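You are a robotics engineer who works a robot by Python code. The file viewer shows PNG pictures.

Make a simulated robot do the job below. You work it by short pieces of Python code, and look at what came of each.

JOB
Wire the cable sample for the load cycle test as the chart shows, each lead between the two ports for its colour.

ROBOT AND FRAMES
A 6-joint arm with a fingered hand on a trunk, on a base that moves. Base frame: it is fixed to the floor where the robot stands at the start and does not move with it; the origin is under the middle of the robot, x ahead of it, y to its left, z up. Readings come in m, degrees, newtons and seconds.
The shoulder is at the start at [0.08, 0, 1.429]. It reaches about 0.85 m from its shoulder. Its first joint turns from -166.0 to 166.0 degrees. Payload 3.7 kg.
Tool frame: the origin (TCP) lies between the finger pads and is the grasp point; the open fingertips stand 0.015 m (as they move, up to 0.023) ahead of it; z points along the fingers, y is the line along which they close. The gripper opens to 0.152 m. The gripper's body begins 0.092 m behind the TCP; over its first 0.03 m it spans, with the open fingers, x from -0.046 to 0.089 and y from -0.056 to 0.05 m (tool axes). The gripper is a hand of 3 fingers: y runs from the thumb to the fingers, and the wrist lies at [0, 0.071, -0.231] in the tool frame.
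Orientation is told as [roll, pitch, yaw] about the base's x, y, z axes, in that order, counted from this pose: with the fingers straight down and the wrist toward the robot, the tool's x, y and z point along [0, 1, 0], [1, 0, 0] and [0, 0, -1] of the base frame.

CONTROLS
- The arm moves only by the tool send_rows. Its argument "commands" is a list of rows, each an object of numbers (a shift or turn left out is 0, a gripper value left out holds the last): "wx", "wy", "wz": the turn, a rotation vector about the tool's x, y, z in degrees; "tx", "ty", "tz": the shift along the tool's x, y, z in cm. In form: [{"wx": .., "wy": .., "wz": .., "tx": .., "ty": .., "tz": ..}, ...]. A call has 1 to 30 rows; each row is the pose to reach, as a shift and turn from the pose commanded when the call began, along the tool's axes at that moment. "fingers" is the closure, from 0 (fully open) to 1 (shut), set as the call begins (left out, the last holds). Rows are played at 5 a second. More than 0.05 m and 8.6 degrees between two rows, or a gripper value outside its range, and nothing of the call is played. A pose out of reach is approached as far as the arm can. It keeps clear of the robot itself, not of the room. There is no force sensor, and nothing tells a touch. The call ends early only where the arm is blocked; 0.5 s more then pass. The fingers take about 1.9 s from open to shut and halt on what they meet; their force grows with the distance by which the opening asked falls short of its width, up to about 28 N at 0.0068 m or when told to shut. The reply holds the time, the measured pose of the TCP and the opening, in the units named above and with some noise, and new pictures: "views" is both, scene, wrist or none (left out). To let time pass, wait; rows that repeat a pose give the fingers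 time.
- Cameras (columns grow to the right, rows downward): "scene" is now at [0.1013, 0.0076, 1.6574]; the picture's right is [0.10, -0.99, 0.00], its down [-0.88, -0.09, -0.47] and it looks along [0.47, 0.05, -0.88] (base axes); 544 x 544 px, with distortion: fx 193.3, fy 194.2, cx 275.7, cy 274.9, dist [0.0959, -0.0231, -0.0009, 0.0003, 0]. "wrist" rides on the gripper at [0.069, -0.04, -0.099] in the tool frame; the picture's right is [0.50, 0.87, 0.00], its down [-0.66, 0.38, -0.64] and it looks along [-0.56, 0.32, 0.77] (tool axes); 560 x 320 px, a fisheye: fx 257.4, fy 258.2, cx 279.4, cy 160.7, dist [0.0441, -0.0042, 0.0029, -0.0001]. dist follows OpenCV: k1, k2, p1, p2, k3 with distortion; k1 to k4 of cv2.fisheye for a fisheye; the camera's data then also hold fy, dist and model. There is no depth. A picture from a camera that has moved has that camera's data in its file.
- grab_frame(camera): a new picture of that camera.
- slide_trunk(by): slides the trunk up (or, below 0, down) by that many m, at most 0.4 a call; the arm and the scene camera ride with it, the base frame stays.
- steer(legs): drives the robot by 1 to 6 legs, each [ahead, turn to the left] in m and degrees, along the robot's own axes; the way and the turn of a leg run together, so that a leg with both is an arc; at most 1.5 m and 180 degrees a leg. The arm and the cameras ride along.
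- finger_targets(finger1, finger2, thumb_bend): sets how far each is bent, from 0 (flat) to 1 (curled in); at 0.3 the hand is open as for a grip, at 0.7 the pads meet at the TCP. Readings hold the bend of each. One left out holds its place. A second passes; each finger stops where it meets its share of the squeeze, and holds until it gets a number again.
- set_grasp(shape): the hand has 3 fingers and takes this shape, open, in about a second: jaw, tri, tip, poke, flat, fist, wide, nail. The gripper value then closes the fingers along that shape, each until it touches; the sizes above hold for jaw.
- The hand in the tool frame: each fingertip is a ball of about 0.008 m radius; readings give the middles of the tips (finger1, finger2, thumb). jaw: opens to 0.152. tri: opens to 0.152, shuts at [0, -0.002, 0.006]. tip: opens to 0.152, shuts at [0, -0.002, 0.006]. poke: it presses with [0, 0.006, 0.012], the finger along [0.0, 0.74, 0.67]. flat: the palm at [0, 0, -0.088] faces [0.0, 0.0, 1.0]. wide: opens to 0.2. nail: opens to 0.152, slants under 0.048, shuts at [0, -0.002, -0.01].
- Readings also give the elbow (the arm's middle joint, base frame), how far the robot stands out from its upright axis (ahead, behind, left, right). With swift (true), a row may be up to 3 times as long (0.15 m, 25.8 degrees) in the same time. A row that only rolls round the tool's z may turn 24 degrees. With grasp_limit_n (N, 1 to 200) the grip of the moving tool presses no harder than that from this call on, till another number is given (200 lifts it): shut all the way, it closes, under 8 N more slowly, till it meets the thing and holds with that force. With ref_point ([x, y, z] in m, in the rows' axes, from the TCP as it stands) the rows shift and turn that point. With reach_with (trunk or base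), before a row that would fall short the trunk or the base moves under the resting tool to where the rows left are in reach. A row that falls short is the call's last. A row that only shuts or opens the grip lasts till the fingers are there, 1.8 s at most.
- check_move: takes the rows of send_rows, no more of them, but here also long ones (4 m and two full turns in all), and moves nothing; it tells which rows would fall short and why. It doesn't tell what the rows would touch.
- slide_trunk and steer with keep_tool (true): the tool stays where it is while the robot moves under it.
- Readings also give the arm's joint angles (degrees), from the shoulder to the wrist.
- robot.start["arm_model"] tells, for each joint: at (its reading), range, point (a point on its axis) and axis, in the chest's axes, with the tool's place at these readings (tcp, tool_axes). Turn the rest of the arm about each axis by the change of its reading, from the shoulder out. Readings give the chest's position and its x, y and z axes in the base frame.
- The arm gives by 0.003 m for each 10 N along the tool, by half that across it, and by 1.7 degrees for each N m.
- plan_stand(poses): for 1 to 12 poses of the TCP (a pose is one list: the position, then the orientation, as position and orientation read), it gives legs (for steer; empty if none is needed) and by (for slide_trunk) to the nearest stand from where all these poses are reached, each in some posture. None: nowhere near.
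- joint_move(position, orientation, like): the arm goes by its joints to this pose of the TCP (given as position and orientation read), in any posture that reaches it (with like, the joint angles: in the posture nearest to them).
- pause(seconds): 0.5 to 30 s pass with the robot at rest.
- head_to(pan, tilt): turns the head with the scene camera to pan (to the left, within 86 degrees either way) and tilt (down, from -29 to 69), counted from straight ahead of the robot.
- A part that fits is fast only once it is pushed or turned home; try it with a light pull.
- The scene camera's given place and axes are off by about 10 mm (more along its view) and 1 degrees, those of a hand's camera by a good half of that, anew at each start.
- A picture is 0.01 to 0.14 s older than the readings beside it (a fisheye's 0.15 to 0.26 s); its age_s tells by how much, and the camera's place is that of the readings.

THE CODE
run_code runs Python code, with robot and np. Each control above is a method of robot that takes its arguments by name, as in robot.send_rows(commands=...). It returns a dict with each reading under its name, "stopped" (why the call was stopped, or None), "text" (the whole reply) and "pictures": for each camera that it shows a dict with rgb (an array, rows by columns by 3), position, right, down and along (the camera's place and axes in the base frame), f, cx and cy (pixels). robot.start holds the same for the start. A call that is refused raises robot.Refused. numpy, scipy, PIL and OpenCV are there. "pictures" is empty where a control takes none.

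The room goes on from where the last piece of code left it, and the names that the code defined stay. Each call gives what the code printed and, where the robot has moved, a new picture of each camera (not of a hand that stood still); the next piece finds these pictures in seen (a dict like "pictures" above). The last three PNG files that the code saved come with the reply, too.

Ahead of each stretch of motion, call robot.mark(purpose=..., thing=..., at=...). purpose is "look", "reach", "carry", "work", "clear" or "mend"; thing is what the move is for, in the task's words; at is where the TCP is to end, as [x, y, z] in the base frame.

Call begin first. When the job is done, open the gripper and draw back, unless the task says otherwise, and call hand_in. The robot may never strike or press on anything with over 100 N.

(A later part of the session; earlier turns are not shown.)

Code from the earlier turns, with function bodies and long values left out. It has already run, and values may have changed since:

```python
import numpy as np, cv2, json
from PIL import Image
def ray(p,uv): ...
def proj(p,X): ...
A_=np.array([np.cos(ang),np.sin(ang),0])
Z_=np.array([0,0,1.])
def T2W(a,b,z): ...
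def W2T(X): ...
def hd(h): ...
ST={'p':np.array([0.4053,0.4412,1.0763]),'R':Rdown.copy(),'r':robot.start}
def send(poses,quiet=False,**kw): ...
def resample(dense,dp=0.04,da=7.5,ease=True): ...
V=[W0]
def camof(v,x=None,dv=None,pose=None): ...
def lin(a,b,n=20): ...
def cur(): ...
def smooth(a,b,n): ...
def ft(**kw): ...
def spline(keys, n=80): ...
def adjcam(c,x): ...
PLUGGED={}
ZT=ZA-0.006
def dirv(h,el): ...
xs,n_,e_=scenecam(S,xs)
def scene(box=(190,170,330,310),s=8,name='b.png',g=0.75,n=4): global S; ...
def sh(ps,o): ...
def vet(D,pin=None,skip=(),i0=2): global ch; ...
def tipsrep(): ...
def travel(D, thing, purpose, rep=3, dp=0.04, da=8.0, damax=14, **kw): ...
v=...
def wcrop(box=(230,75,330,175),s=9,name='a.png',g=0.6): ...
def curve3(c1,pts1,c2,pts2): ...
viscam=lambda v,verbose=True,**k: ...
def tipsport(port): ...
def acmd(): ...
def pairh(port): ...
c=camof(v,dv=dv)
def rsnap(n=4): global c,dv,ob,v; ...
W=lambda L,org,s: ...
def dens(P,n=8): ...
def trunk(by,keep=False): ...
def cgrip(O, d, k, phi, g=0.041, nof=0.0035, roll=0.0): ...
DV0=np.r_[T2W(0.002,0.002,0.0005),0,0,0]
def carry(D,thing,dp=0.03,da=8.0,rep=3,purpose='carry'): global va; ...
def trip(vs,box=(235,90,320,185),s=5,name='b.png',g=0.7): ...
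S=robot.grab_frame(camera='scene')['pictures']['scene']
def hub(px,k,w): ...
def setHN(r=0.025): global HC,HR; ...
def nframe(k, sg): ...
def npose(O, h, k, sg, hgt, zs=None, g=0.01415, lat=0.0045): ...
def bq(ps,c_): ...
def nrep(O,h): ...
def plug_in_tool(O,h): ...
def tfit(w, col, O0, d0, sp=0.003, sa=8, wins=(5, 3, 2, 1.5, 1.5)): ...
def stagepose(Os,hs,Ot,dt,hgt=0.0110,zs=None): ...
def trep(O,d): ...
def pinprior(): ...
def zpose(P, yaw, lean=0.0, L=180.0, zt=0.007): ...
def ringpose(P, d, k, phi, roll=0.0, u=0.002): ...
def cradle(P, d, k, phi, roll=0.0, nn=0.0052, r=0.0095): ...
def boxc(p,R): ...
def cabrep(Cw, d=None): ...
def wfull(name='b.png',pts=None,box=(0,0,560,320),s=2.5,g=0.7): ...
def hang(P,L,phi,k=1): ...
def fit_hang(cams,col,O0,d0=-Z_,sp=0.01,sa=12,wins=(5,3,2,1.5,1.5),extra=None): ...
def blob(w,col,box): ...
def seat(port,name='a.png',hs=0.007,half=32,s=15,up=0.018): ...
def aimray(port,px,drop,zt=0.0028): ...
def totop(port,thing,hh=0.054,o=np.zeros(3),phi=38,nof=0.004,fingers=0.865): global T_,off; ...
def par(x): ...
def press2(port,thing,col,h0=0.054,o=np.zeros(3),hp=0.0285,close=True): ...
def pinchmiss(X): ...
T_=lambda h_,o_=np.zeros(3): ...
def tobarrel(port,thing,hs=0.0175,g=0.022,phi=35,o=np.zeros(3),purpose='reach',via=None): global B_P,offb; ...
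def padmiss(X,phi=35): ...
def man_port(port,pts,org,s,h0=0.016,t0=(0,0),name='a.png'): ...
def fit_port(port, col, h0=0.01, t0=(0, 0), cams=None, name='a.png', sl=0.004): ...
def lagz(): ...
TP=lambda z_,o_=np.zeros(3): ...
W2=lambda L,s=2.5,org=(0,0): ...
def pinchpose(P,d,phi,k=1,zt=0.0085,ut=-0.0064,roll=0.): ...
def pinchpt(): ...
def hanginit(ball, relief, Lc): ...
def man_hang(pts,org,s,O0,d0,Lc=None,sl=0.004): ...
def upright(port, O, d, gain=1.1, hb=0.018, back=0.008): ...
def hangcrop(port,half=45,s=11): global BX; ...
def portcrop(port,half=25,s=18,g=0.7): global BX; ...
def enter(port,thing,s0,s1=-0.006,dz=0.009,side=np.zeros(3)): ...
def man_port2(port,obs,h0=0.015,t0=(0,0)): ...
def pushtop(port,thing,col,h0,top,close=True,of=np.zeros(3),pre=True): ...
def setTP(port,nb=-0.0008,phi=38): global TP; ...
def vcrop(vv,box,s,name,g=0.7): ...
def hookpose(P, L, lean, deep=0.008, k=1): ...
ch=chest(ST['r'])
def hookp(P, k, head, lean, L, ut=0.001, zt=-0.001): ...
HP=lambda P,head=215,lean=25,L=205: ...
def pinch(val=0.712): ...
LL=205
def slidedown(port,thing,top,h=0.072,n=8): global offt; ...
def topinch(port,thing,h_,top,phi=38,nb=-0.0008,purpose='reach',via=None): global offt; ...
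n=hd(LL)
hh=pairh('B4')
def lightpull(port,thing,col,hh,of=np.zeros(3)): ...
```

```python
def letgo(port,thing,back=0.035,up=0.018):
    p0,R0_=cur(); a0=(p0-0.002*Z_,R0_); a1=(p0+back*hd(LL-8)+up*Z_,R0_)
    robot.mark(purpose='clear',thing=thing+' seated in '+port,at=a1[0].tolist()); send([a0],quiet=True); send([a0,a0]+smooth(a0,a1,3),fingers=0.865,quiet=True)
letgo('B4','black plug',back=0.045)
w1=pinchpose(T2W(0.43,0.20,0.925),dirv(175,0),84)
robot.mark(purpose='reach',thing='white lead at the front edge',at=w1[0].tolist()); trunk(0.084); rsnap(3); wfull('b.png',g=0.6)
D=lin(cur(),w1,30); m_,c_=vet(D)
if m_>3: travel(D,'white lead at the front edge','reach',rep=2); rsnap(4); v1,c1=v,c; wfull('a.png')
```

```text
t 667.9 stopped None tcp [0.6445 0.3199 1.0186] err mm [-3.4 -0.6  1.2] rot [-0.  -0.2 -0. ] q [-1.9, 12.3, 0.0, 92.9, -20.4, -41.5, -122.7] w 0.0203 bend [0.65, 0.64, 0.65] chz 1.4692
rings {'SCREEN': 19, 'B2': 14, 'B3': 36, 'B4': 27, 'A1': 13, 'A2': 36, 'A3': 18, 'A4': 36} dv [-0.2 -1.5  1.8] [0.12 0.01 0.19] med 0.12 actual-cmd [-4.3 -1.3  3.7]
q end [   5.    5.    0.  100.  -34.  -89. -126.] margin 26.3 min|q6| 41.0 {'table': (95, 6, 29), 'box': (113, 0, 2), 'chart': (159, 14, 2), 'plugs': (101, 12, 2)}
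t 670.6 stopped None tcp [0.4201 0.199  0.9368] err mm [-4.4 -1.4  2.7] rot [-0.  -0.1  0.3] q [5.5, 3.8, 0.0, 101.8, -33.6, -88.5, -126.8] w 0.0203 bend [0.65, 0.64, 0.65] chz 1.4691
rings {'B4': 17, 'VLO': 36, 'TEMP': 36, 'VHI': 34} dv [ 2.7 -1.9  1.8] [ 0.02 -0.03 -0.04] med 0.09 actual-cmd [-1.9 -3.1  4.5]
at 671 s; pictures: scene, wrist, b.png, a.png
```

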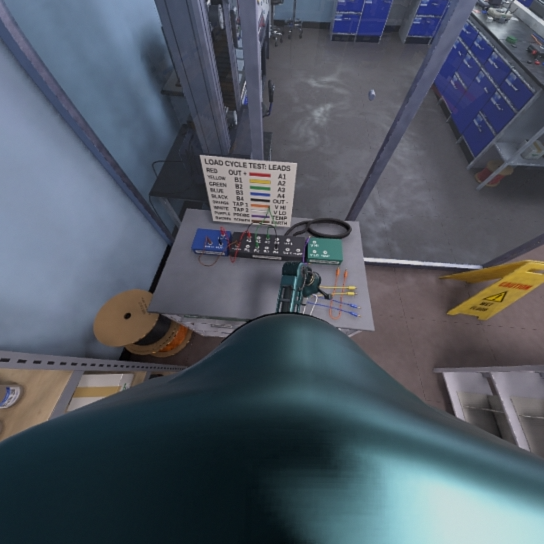

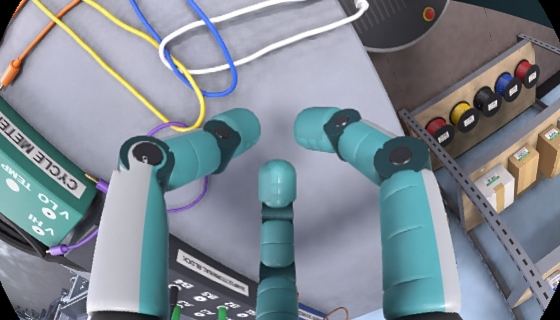

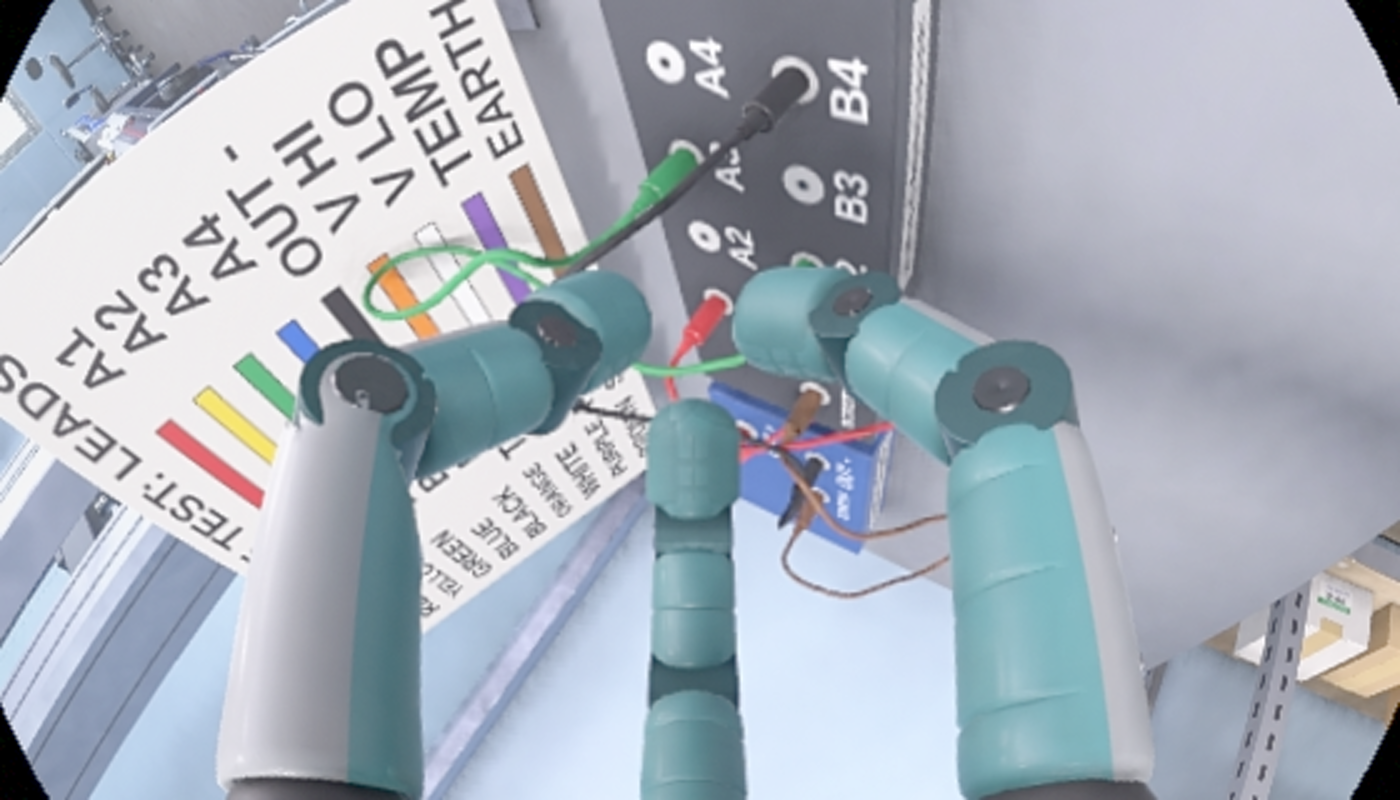

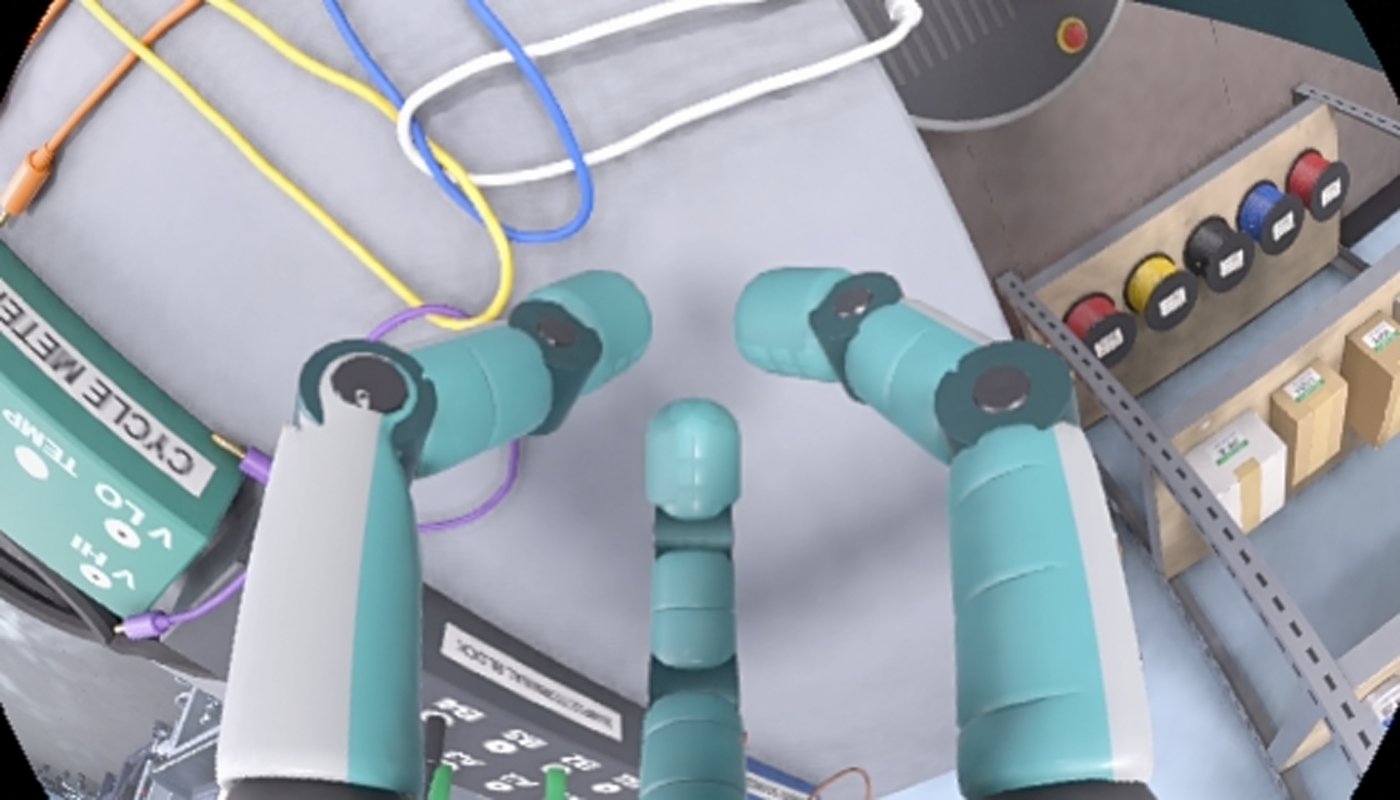

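```python
hv=pinchpose(T2W(0.338,0.160,0.892),dirv(167,0),84); D=lin(cur(),hv,20); m_,c_=vet(D)
if m_>3: travel(D,'white lead at the front edge','reach',rep=2,dp=0.03); rsnap(4); v2,c2=v,c; wfull('a.png',g=0.9)
```

```text
q end [  16.   -8.    0.  107.  -33.  -82. -125.] margin 26.3 min|q6| 82.0 {'table': (62, 6, 19), 'box': (210, 10, 2), 'chart': (353, 18, 2), 'plugs': (257, 10, 2)}
t 672.1 stopped None tcp [0.3298 0.1608 0.902 ] err mm [-2.8 -0.5  0.9] rot [-0.2 -0.3  0. ] q [16.2, -8.8, 0.0, 108.1, -33.3, -81.9, -125.3] w 0.0203 bend [0.65, 0.64, 0.65] chz 1.4691
no ports
at 672 s; pictures: scene, wrist, a.png
```

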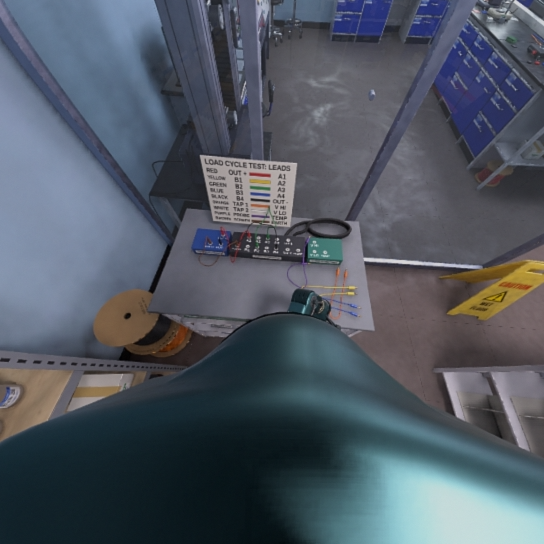

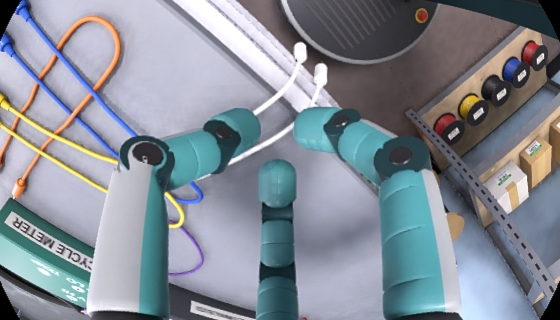

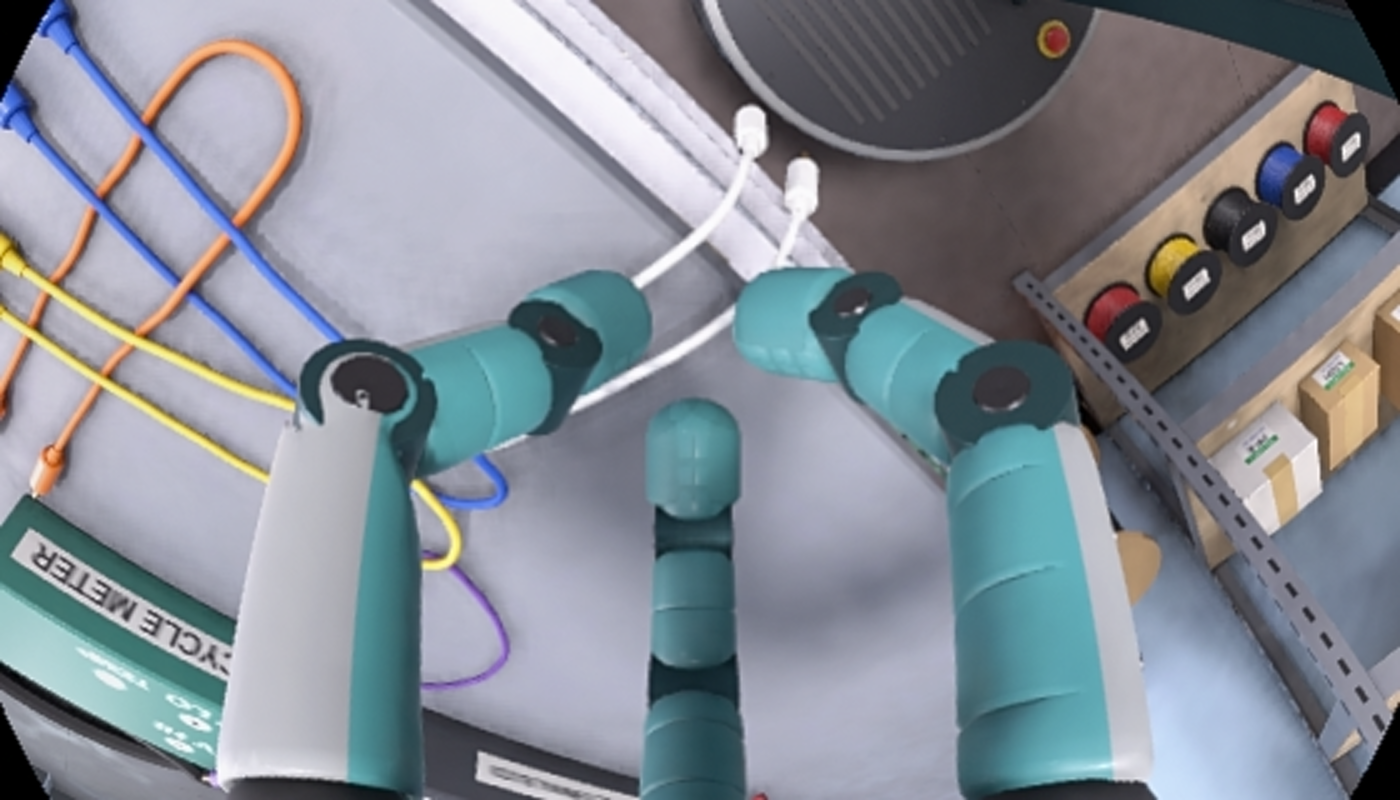

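```python
Xw=T2W(0.315,0.165,0.815)
for i in range(165,len(V)):
    try:
        cc=camof(V[i],dv=DV0); u=proj(cc,Xw)[0]; dist=np.linalg.norm(cc['position']-Xw)
        if 10<u[0]<550 and 3<u[1]<317 and (Xw-cc['position'])@cc['along']>0 and dist<0.42: print(i,round(V[i]['r']['time']),u.round(),round(dist,2),W2T(cc['position']).round(2))
    except Exception as e: pass
wcrop((240,30,350,140),9,'a.png',1.6)
```

```text
167 472 [448. 255.] 0.41 [0.64 0.37 0.96]
168 475 [461. 281.] 0.4 [0.64 0.37 0.92]
169 477 [461. 284.] 0.4 [0.64 0.37 0.92]
170 478 [455. 267.] 0.41 [0.64 0.37 0.94]
185 528 [427.  22.] 0.26 [0.52 0.23 0.96]
186 528 [427.  22.] 0.26 [0.52 0.23 0.96]
187 532 [398.  20.] 0.35 [0.57 0.26 1.04]
251 672 [289.  77.] 0.2 [0.29 0.1  1.  ]
at 672 s; pictures: a.png
```

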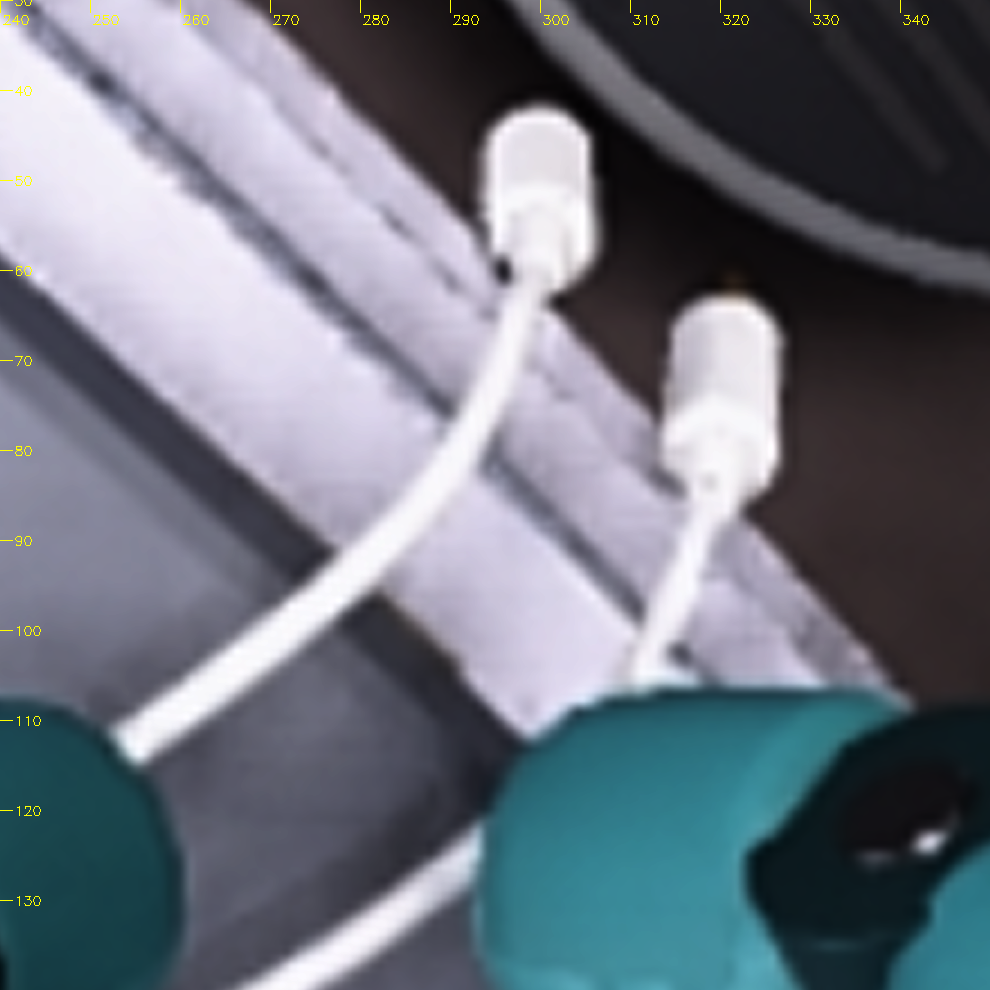

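```python
c3=viscam(V[185])[0]; vcrop(V[185],(330,0,470,70),8,'b.png',1.3)
E=np.array([T2W(0.325,b_,ZT) for b_ in np.arange(0.08,0.24,0.02)]); wfull('a.png',pts=E,box=(200,20,360,160),s=6,g=1.2); print(proj(c3,E).round(1))
```

```text
no ports
[[405.4 -63.6]
 [410.3 -45.4]
 [414.9 -26.1]
 [419.2  -5.6]
 [423.1  15.9]
 [426.5  38.2]
 [429.3  61.1]
 [431.4  84.3]]
at 672 s; pictures: b.png, a.png
```

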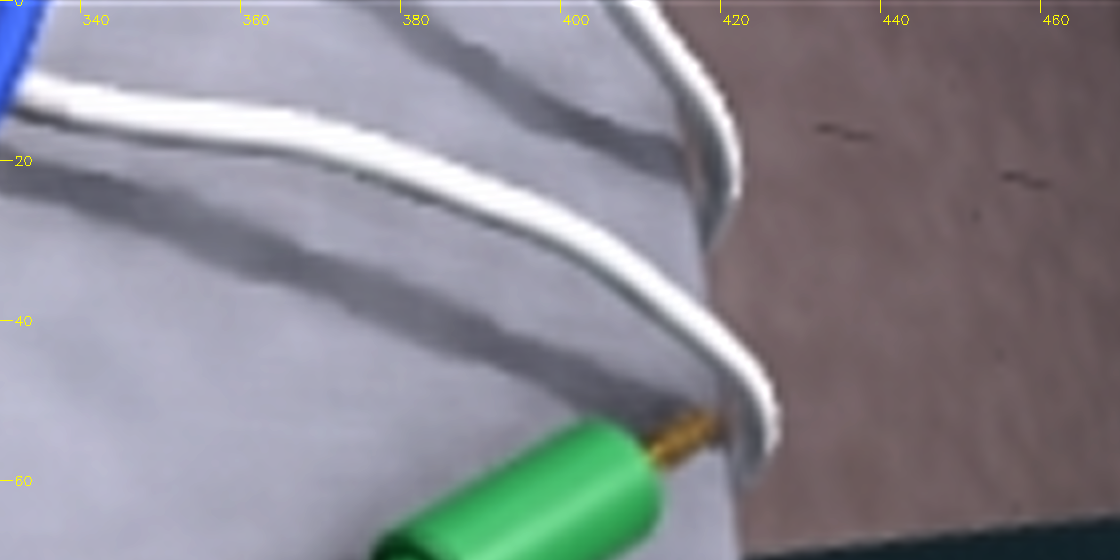

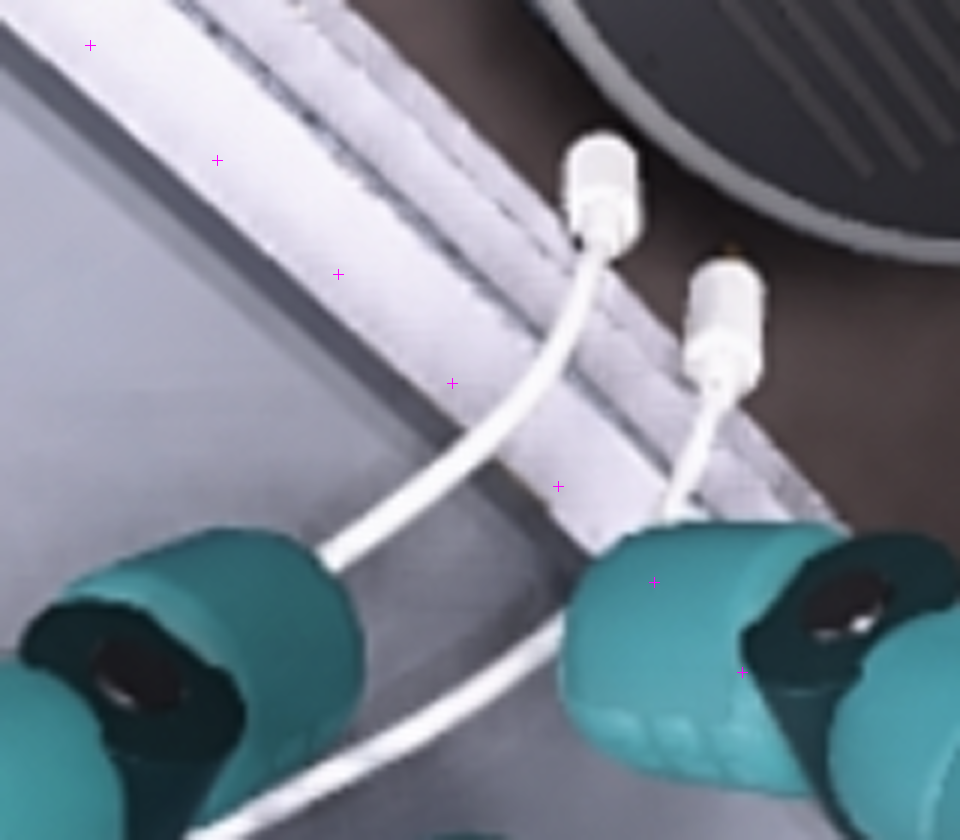

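```python
pr=W2([(330,558),(365,530),(400,503),(435,477),(470,450),(520,403),(560,345),(585,290),(598,255)],6,(200,20)); q3=W([(540,-70),(625,0),(670,55),(710,110),(730,160),(728,200),(712,240),(690,280)],(330,0),8)
print(curve3(c2,pr,c3,q3).round(4))
pl=W2([(200,838),(300,790),(400,735),(480,690),(555,637),(675,505),(700,445),(718,400)],6,(200,20)); q3l=W([(30,93),(150,112),(300,135),(420,175),(560,230),(650,295),(730,355),(765,410),(762,455),(740,485)],(330,0),8)
print(curve3(c2,pl,c3,q3l).round(4))
r_=ray(c2,np.array(W2([(602,225)],6,(200,20))))[0]; print(W2T(c2['position']+r_/np.linalg.norm(r_)*0.0124*262/12.9))
```

```text
[[0.3488 0.1619 0.832  0.7207]
 [0.3441 0.1635 0.8289 0.7098]
 [0.3394 0.165  0.8258 1.1044]
 [0.3346 0.1666 0.823  0.9213]
 [0.3296 0.1681 0.8202 0.6295]
 [0.3226 0.1717 0.8096 0.1154]
 [0.3146 0.1726 0.8003 0.5544]
 [0.3073 0.1708 0.7948 0.6432]
 [0.3029 0.1692 0.7919 0.2491]]
[[0.391  0.178  0.8334 1.0978]
 [0.3747 0.1815 0.8355 0.3437]
 [0.3604 0.186  0.8334 0.1895]
 [0.3493 0.1898 0.8309 0.7513]
 [0.3382 0.193  0.8268 0.208 ]
 [0.3174 0.199  0.8077 1.8297]
 [0.3097 0.1973 0.8015 1.1141]
 [0.3039 0.1962 0.7962 0.5908]]
[0.3012 0.1753 0.7625]
at 672 s; pictures: none, as the robot has not moved
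```

```python
Cg=np.array([T2W(*x) for x in [(0.315,0.173,0.800),(0.3226,0.1715,0.811),(0.330,0.168,0.820),(0.339,0.165,0.826),(0.349,0.162,0.832),(0.360,0.158,0.8355),(0.375,0.153,0.836),(0.40,0.146,0.832)]])
Pk=T2W(0.356,0.1595,0.8345); off=acmd(); print(off); tg=sh(pinchpose(Pk,dirv(163,-18),78,zt=0.0088),off); D=spline([cur(),(tg[0]+0.02*Z_-0.002*A_,tg[1]),tg]); m_,c_=vet(D)
if m_>3:
    robot.mark(purpose='reach',thing='white lead near its plug',at=tg[0].tolist()); send(resample(D,dp=0.014,da=5)+[tg]*2); rsnap(4); cabrep(Cg); wfull('a.png',pts=dens(Cg)[::10],box=(200,60,400,200),s=6,g=1.1)
```

```text
[0.0013 0.     0.0032]
q end [  14.  -12.    0.   95.  -40.  -63. -103.] margin 32.6 min|q6| 63.0 {'table': (-1, 0, 79), 'box': (257, 10, 68), 'chart': (433, 21, 2), 'plugs': (329, 10, 67)}
t 673.8 stopped None tcp [0.3447 0.1597 0.8416] err mm [-3.3 -1.3  2.3] rot [ 0.  -0.2  0.4] q [14.7, -12.5, 0.0, 96.5, -39.8, -63.0, -104.1] w 0.0203 bend [0.65, 0.64, 0.65] chz 1.4691
no ports
cable from pair middle: side -0.7 above -2.8 | tip heights over table [14.5 17.3 18. ] dist [np.float64(11.7), np.float64(16.9), np.float64(15.5)]
at 674 s; pictures: scene, wrist, a.png
```

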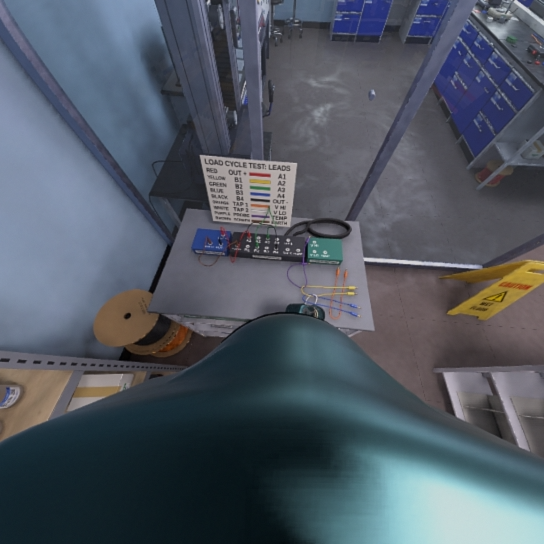

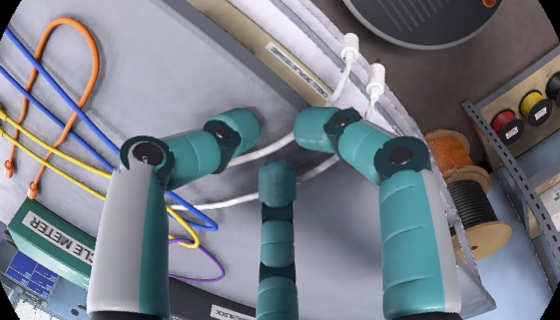

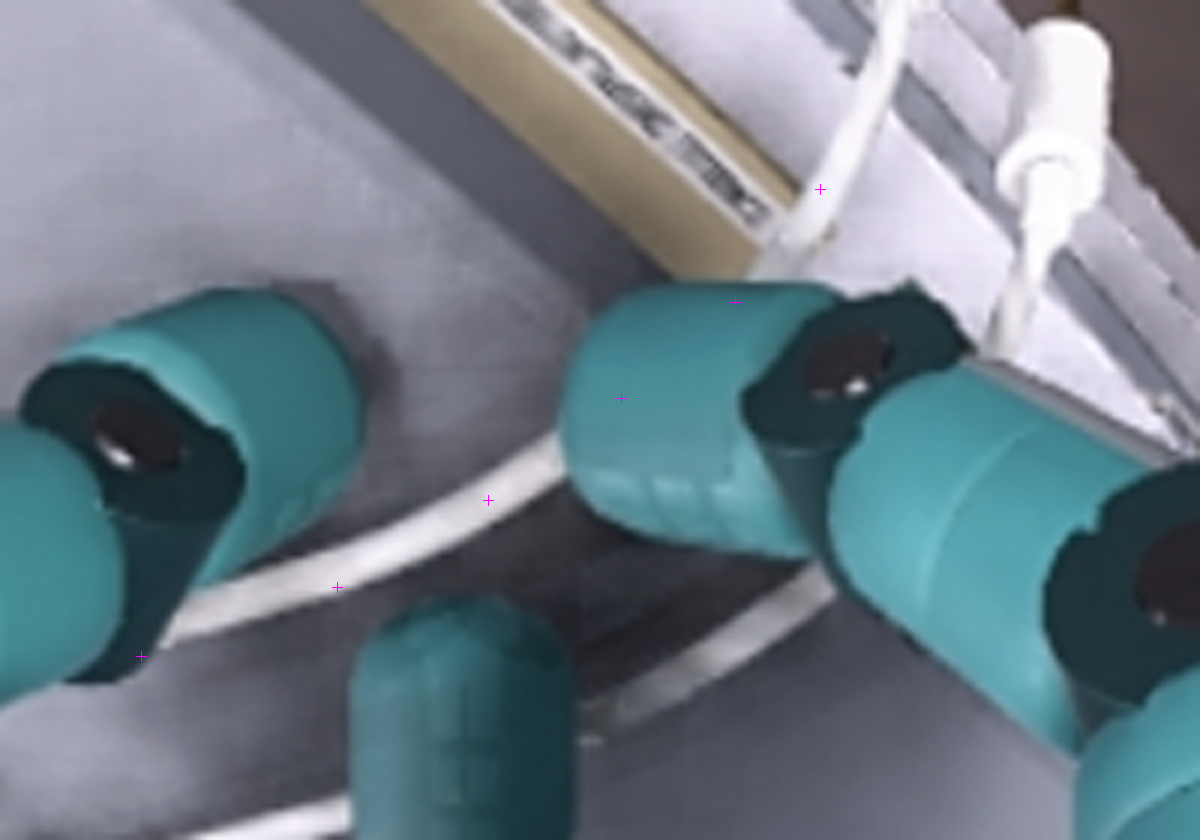

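```python
pn=W2([(180,617),(260,597),(340,570),(405,543),(480,500),(550,455)],6,(200,60)); pr2=W2([(190,660),(260,612),(330,558),(365,530),(400,503),(435,477),(470,450),(520,403)],6,(200,20))
cc=curve3(c,pn,c2,pr2); print(cc.round(4)); cabrep(np.array([T2W(*x[:3]) for x in cc[::-1]]))
```

```text
[[ 0.3683  0.1483  0.8411 10.5684]
 [ 0.3757  0.1589  0.8247  3.346 ]
 [ 0.3706  0.1642  0.8202  0.0258]
 [ 0.3586  0.1633  0.8262  0.0429]
 [ 0.348   0.1631  0.8289  0.1487]
 [ 0.3408  0.1644  0.8276  0.1501]]
cable from pair middle: side 2.8 above 10.7 | tip heights over table [14.5 17.3 18. ] dist [np.float64(12.5), np.float64(16.4), np.float64(16.5)]
at 674 s; pictures: none, as the robot has not moved
```

```python
vcrop(v1,(190,0,380,50),7,'a.png',1.3)
q1=W2([(800,-3),(760,-1),(700,5),(640,17),(580,38),(520,55),(450,78)])
print(curve3(c,pn,c1,q1).round(4)); print(curve3(c,pn,c3,q3).round(4)); print(curve3(c2,pr2,c1,q1).round(4))
pl2=W2([(200,838),(340,815),(620,715),(720,655),(825,585)],6,(200,60)); q1l=W2([(905,33),(870,50),(810,72),(740,97),(680,120),(620,150),(560,170),(500,180)])
print(curve3(c,pl2,c1,q1l).round(4)); print(curve3(c,pl2,c3,q3l).round(4))
```

```text
[[0.3734 0.1505 0.8357 0.6688]
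 [0.3671 0.1546 0.8344 0.0386]
 [0.3603 0.1581 0.8329 0.1156]
 [0.3554 0.1611 0.8306 0.0723]
 [0.35   0.1646 0.8259 0.0804]
 [0.3461 0.1691 0.8184 3.6544]]
[[0.3734 0.1505 0.8357 2.9183]
 [0.3671 0.1546 0.8344 1.0867]
 [0.3592 0.1575 0.8343 0.0782]
 [0.3533 0.1597 0.8335 0.9455]
 [0.347  0.1623 0.8304 0.1359]
 [0.3408 0.1644 0.8276 0.1219]]
[[ 0.3651  0.1547  0.8452  0.3289]
 [ 0.3582  0.1592  0.8369  0.0397]
 [ 0.3506  0.1638  0.8268  0.3295]
 [ 0.3475  0.1672  0.8184  1.047 ]
 [ 0.3445  0.1714  0.8082  4.1312]
 [ 0.3414  0.1763  0.7964  7.3289]
 [ 0.3376  0.1811  0.7845 10.4101]
 [ 0.3315  0.19    0.7592 14.165 ]]
[[0.4077 0.1757 0.8283 0.1101]
 [0.3855 0.1793 0.8341 0.0203]
 [0.3534 0.1869 0.8344 0.1642]
 [0.343  0.1891 0.8318 0.467 ]
 [0.3324 0.1917 0.8279 0.1921]]
[[0.4049 0.1742 0.8306 0.5481]
 [0.3855 0.1793 0.8341 0.8859]
 [0.3544 0.1879 0.8331 0.6434]
 [0.3447 0.1913 0.829  0.6064]
 [0.3346 0.1951 0.8236 0.005 ]]
at 674 s; pictures: a.png
```

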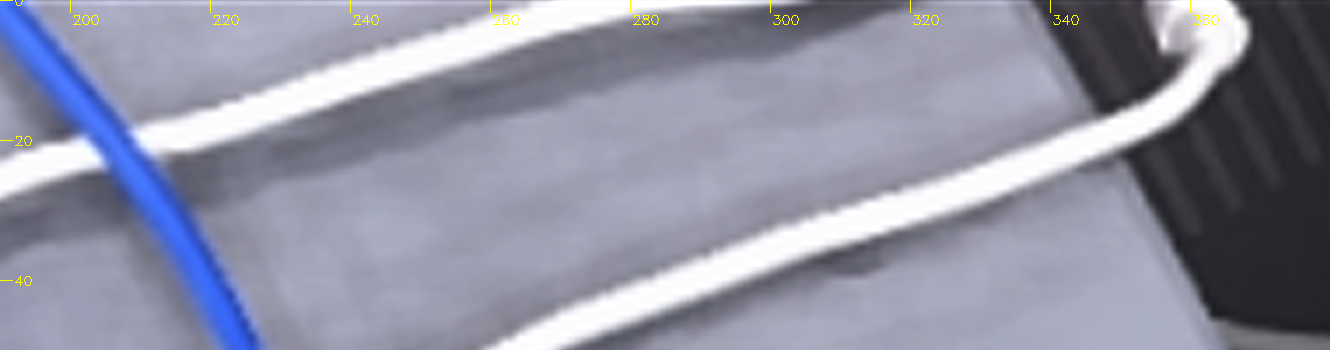

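```python
tg=(cur()[0]-0.002*Z_,cur()[1]); send([tg,tg],quiet=True); pinch(); rsnap(3); wcrop(g=1.0)
```

```text
t 675.6 stopped None tcp [0.3446 0.1591 0.8398] err mm [-3.3 -1.9  2.5] rot [ 0.  -0.1  0.4] q [14.7, -12.4, 0.0, 96.2, -39.8, -62.8, -104.0] w 0.008 bend [0.65, 0.7, 0.7] chz 1.4691
tips r,z [(0.0182, 0.0064), (0.0097, 0.0056), (0.0078, 0.0058)]
tips [[16.0, 8.7, 6.4], [-8.5, 4.6, 5.6], [0.6, -7.8, 5.8]] gap 15.4
no ports
at 676 s; pictures: scene, wrist, a.png
```

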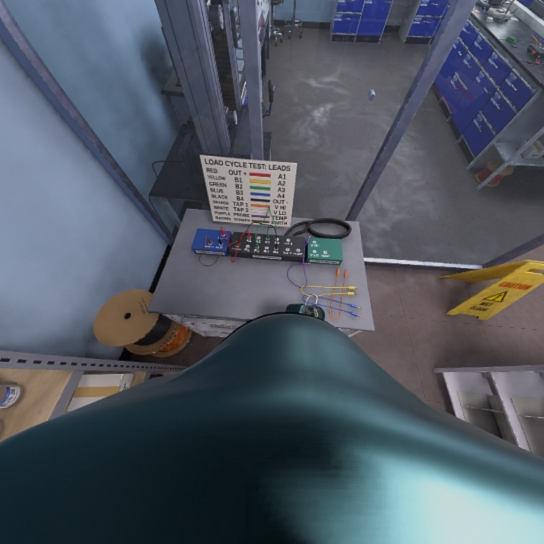

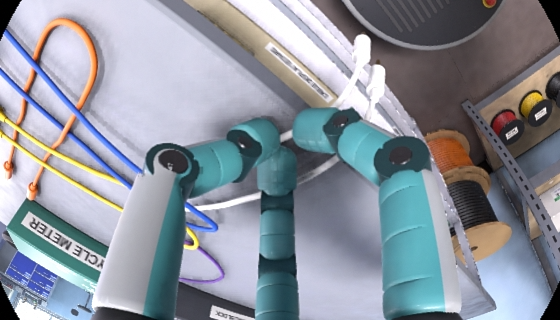

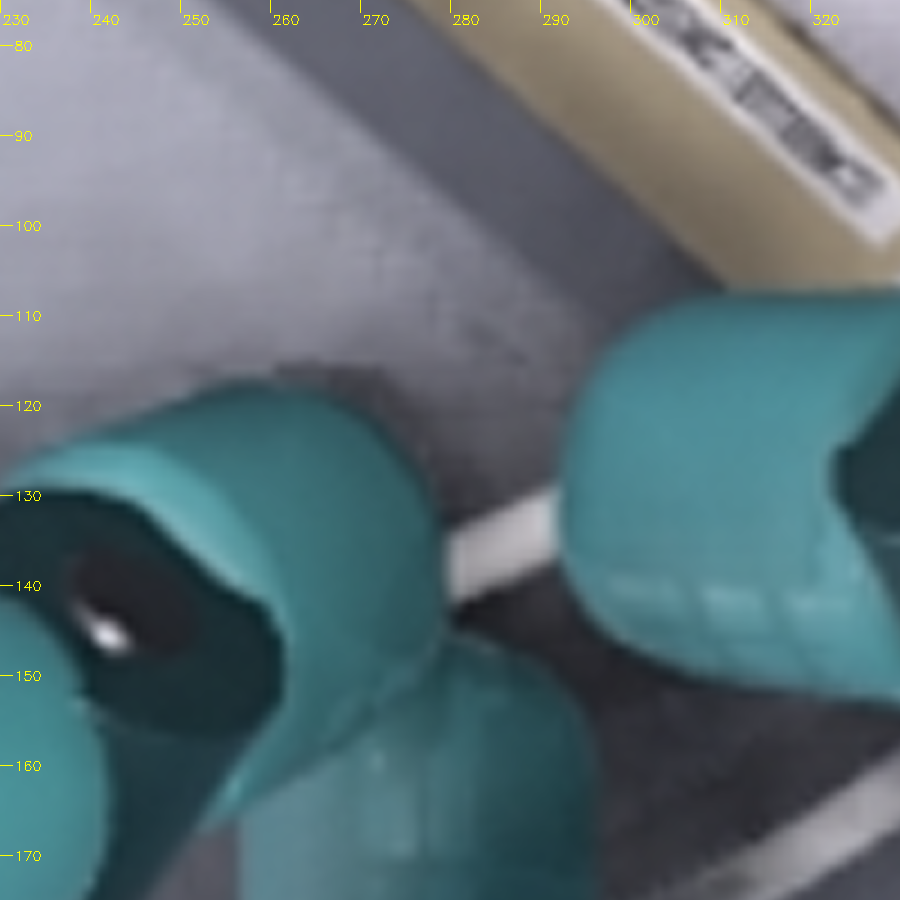

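```python
robot.mark(purpose='mend',thing='white lead near its plug',at=cur()[0].tolist()); ft(finger1=0.55,finger2=0.645,thumb_bend=0.645)
Pk=T2W(0.367,0.1548,0.8322); tg=sh(pinchpose(Pk,dirv(160,-8),83,zt=0.0088),off); vet(lin(cur(),tg,6)); send(smooth(cur(),tg,4)+[tg]*2); rsnap(4); cabrep(Cg); wfull('a.png',pts=dens(Cg)[::10],box=(200,60,400,200),s=6,g=1.0)
```

```text
t 676.5 stopped None tcp [0.3463 0.1603 0.8397] err mm [-1.7 -0.7  2.4] rot [ 0.  -0.2  0.4] q [14.7, -12.4, 0.0, 96.0, -39.9, -62.7, -103.8] w 0.0346 bend [0.55, 0.64, 0.64] chz 1.4691
tips r,z [(0.0366, 0.0064), (0.0196, 0.0063), (0.0208, 0.006)]
q end [  14.   -6.    0.   91.  -39.  -70. -105.] margin 45.2 min|q6| 63.0 {'table': (-2, 0, 2), 'box': (240, 10, 5), 'chart': (423, 10, 5), 'plugs': (317, 10, 5)}
t 677.9 stopped None tcp [0.355  0.1565 0.838 ] err mm [-4.7  0.1  0.4] rot [ 0.2 -0.1  0.3] q [15.1, -6.8, 0.0, 91.8, -38.2, -69.2, -106.0] w 0.035 bend [0.55, 0.64, 0.64] chz 1.4691
no ports
cable from pair middle: side -0.2 above 1.3 | tip heights over table [13.5 14.7 14.8] dist [np.float64(14.5), np.float64(18.0), np.float64(17.6)]
at 678 s; pictures: scene, wrist, a.png
```

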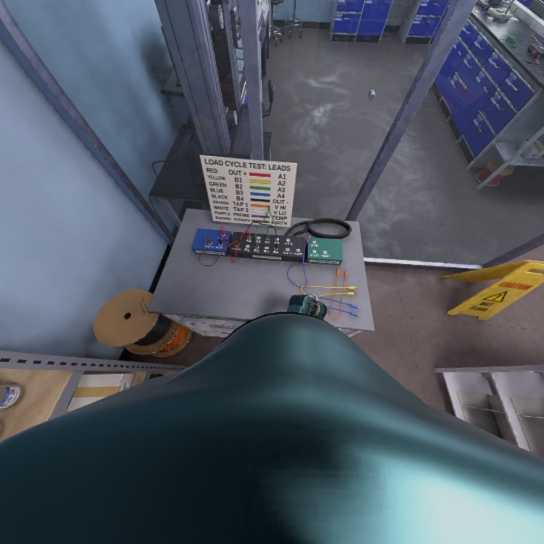

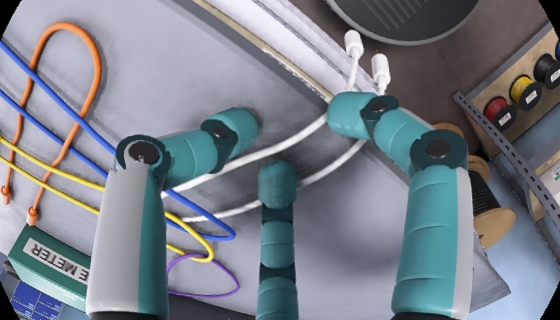

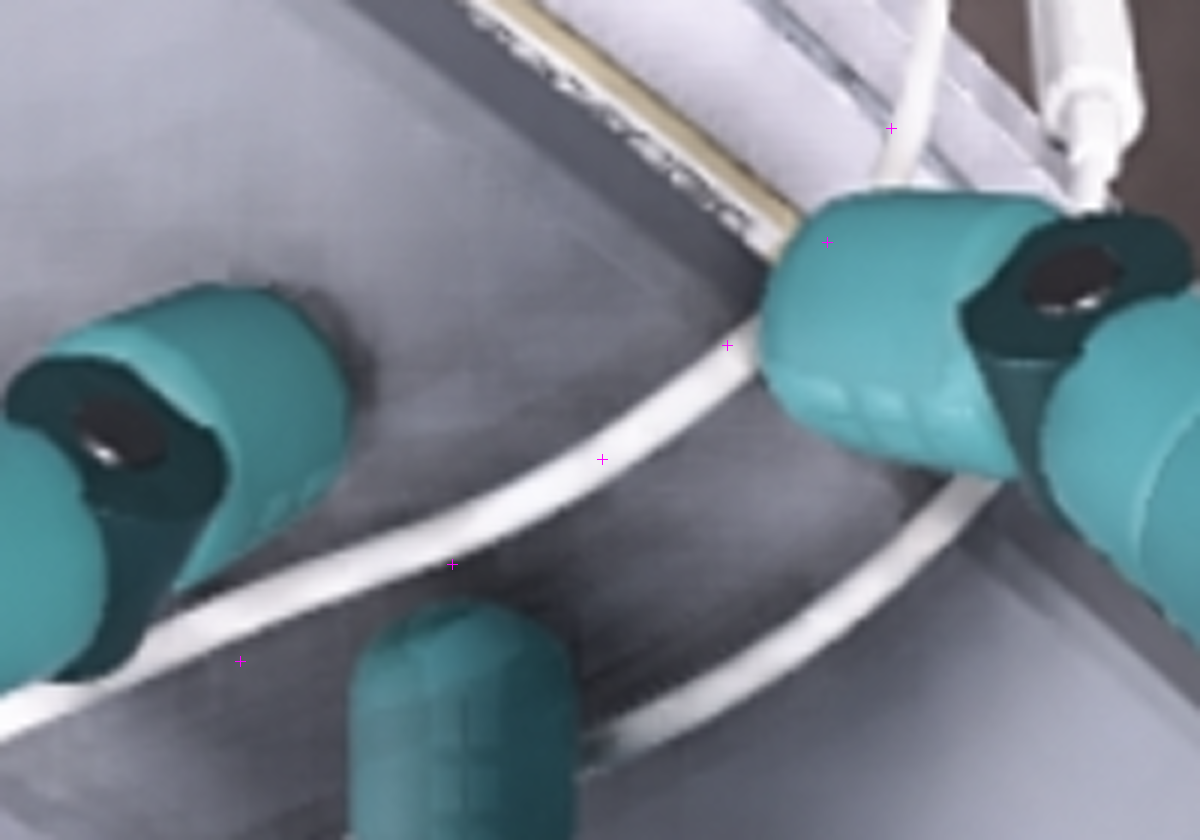

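```python
tg=(cur()[0]-0.0028*Z_,cur()[1]); send([tg,tg]); ft(finger2=0.682,thumb_bend=0.68); tipsrep(); rsnap(3); cabrep(Cg); wcrop(g=1.0)
```

```text
t 678.5 stopped None tcp [0.3559 0.1557 0.8363] err mm [-3.9 -0.7  1.5] rot [ 0.3 -0.3  0.4] q [15.1, -6.7, 0.0, 91.1, -38.3, -68.7, -105.6] w 0.035 bend [0.55, 0.64, 0.64] chz 1.4691
t 679.4 stopped None tcp [0.356  0.1556 0.8363] err mm [-3.7 -0.8  1.5] rot [ 0.3 -0.3  0.4] q [15.1, -6.7, 0.0, 91.1, -38.3, -68.7, -105.6] w 0.0291 bend [0.55, 0.68, 0.68] chz 1.4691
tips r,z [(0.0366, 0.0064), (0.0121, 0.0059), (0.012, 0.0065)]
tips [[32.1, 17.5, 6.4], [-10.6, 5.8, 5.9], [0.2, -12.0, 6.5]] gap 20.8
no ports
cable from pair middle: side 1.9 above 3.9 | tip heights over table [10.7 12.2 11.4] dist [np.float64(12.8), np.float64(9.4), np.float64(13.0)]
at 679 s; pictures: scene, wrist, a.png
```

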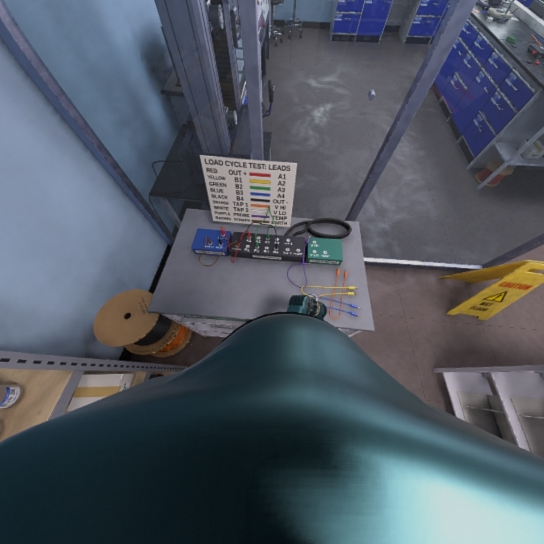

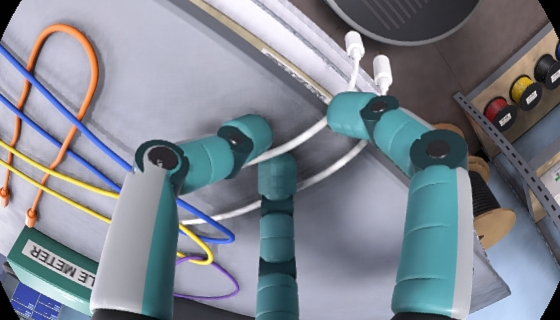

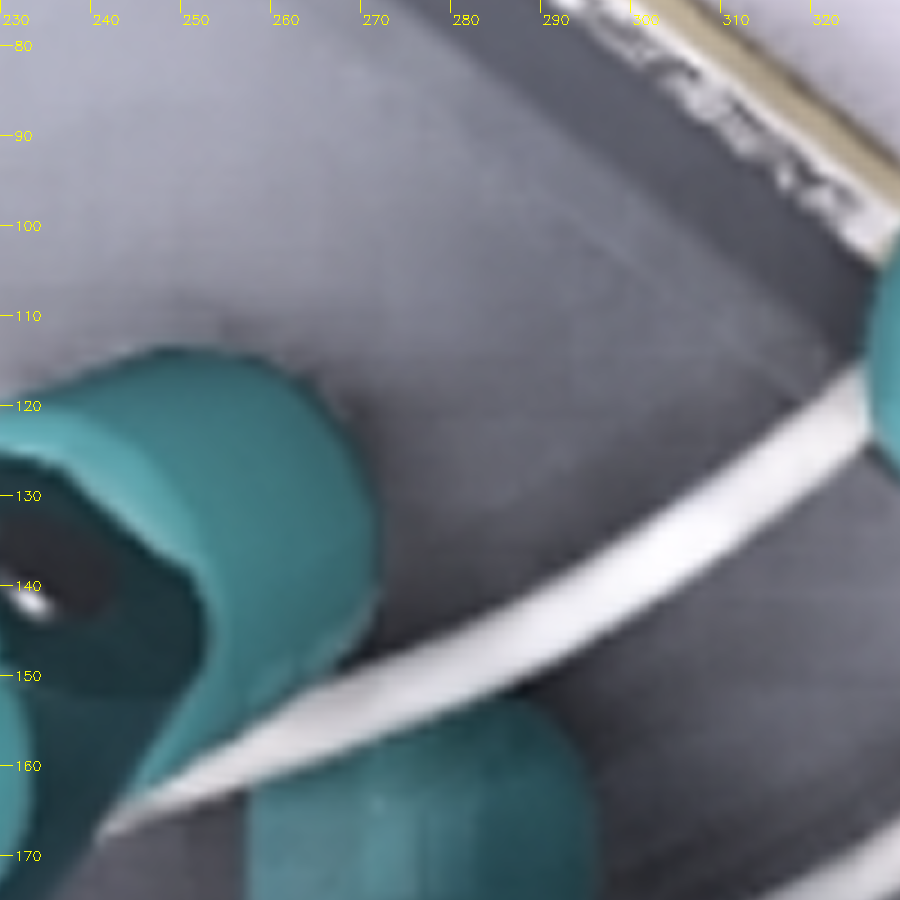

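```python
pinch(); rsnap(3); wcrop(g=1.0)
```

```text
t 680.3 stopped None tcp [0.356  0.1557 0.8363] err mm [-3.8 -0.7  1.5] rot [ 0.3 -0.3  0.4] q [15.1, -6.7, 0.0, 91.1, -38.3, -68.7, -105.5] w 0.0275 bend [0.55, 0.69, 0.69] chz 1.4691
tips r,z [(0.0366, 0.0064), (0.0092, 0.0062), (0.0093, 0.0063)]
tips [[32.1, 17.5, 6.4], [-7.8, 4.8, 6.2], [0.5, -9.3, 6.3]] gap 16.4
no ports
at 680 s; pictures: scene, wrist, a.png
```

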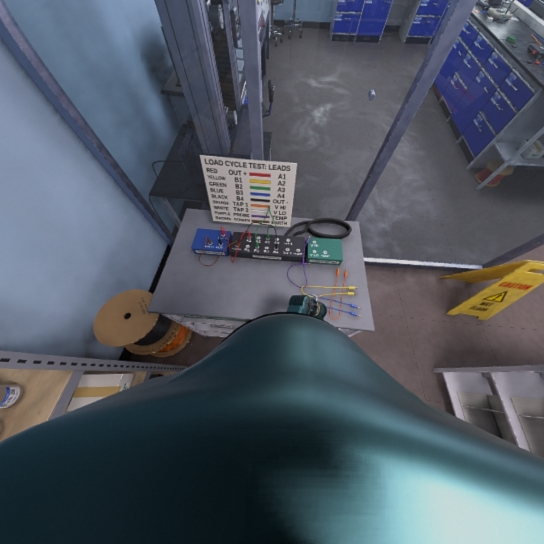

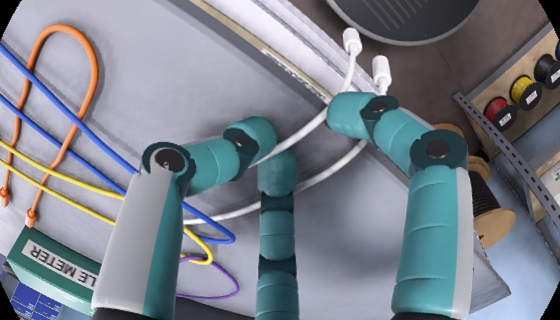

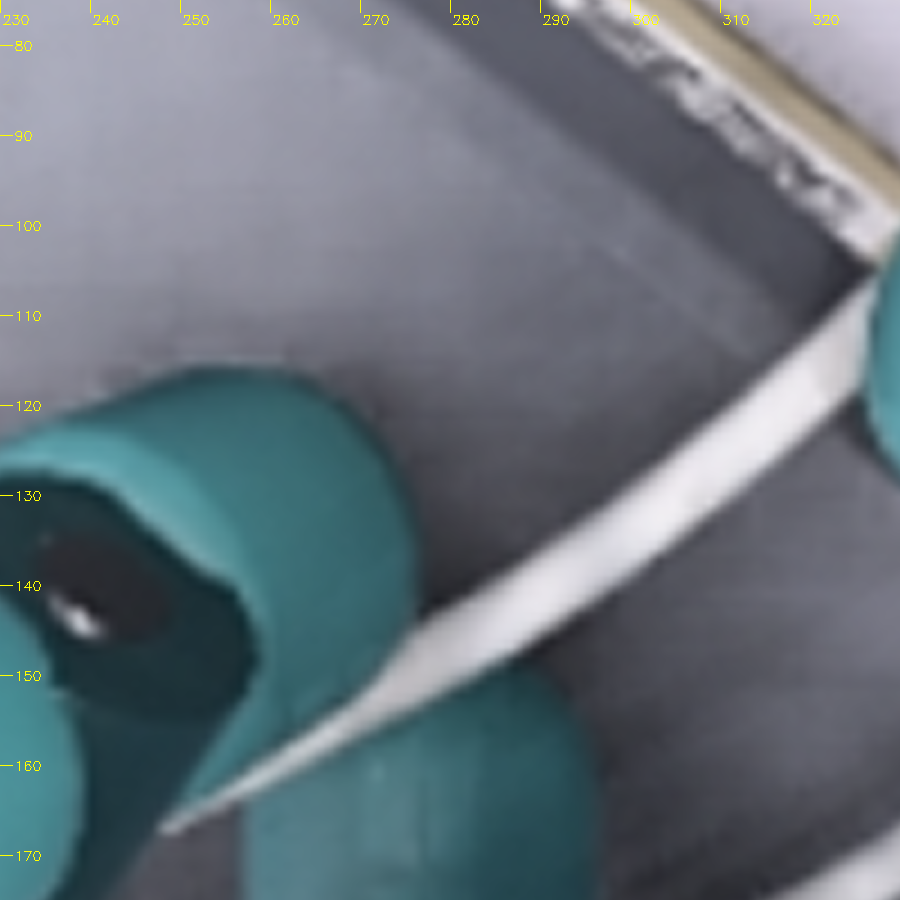

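```python
HG=lambda P,L,phi:hang(T2W(*P),L,phi)
D=spline([cur(),HG((0.367,0.155,0.875),162,8),HG((0.392,0.15,0.94),168,20),HG((0.47,0.145,1.005),176,36)]); m_,c_=vet(D)
if m_>3: travel(D,'white plug to VLO','carry',rep=3,dp=0.018,da=5); tipsrep(); rsnap(4); wfull('a.png',g=0.9); scene((270,235,380,335),9,'b.png')
```

```text
q end [  19.  -12.    0.  120.  -28.  -49. -116.] margin 26.1 min|q6| 49.0 {'table': (0, 0, 2), 'box': (208, 6, 79), 'chart': (348, 8, 79), 'plugs': (280, 8, 79)}
t 683.8 stopped None tcp [0.4619 0.1452 1.0132] err mm [-4.  -0.   2.5] rot [0.1 0.  0.4] q [19.8, -12.5, 0.0, 121.0, -26.6, -49.0, -117.3] w 0.0275 bend [0.55, 0.69, 0.69] chz 1.4691
tips [[32.1, 17.5, 6.4], [-7.8, 4.8, 6.2], [0.5, -9.3, 6.3]] gap 16.4
rings {'PROBE': 9, 'VLO': 36, 'TEMP': 36} dv [-1.4 -0.2  1.7] [ 0.07 -0.06 -0.05] med 0.09 actual-cmd [-5.2  0.3  5.7]
at 684 s; pictures: scene, wrist, a.png, b.png
```

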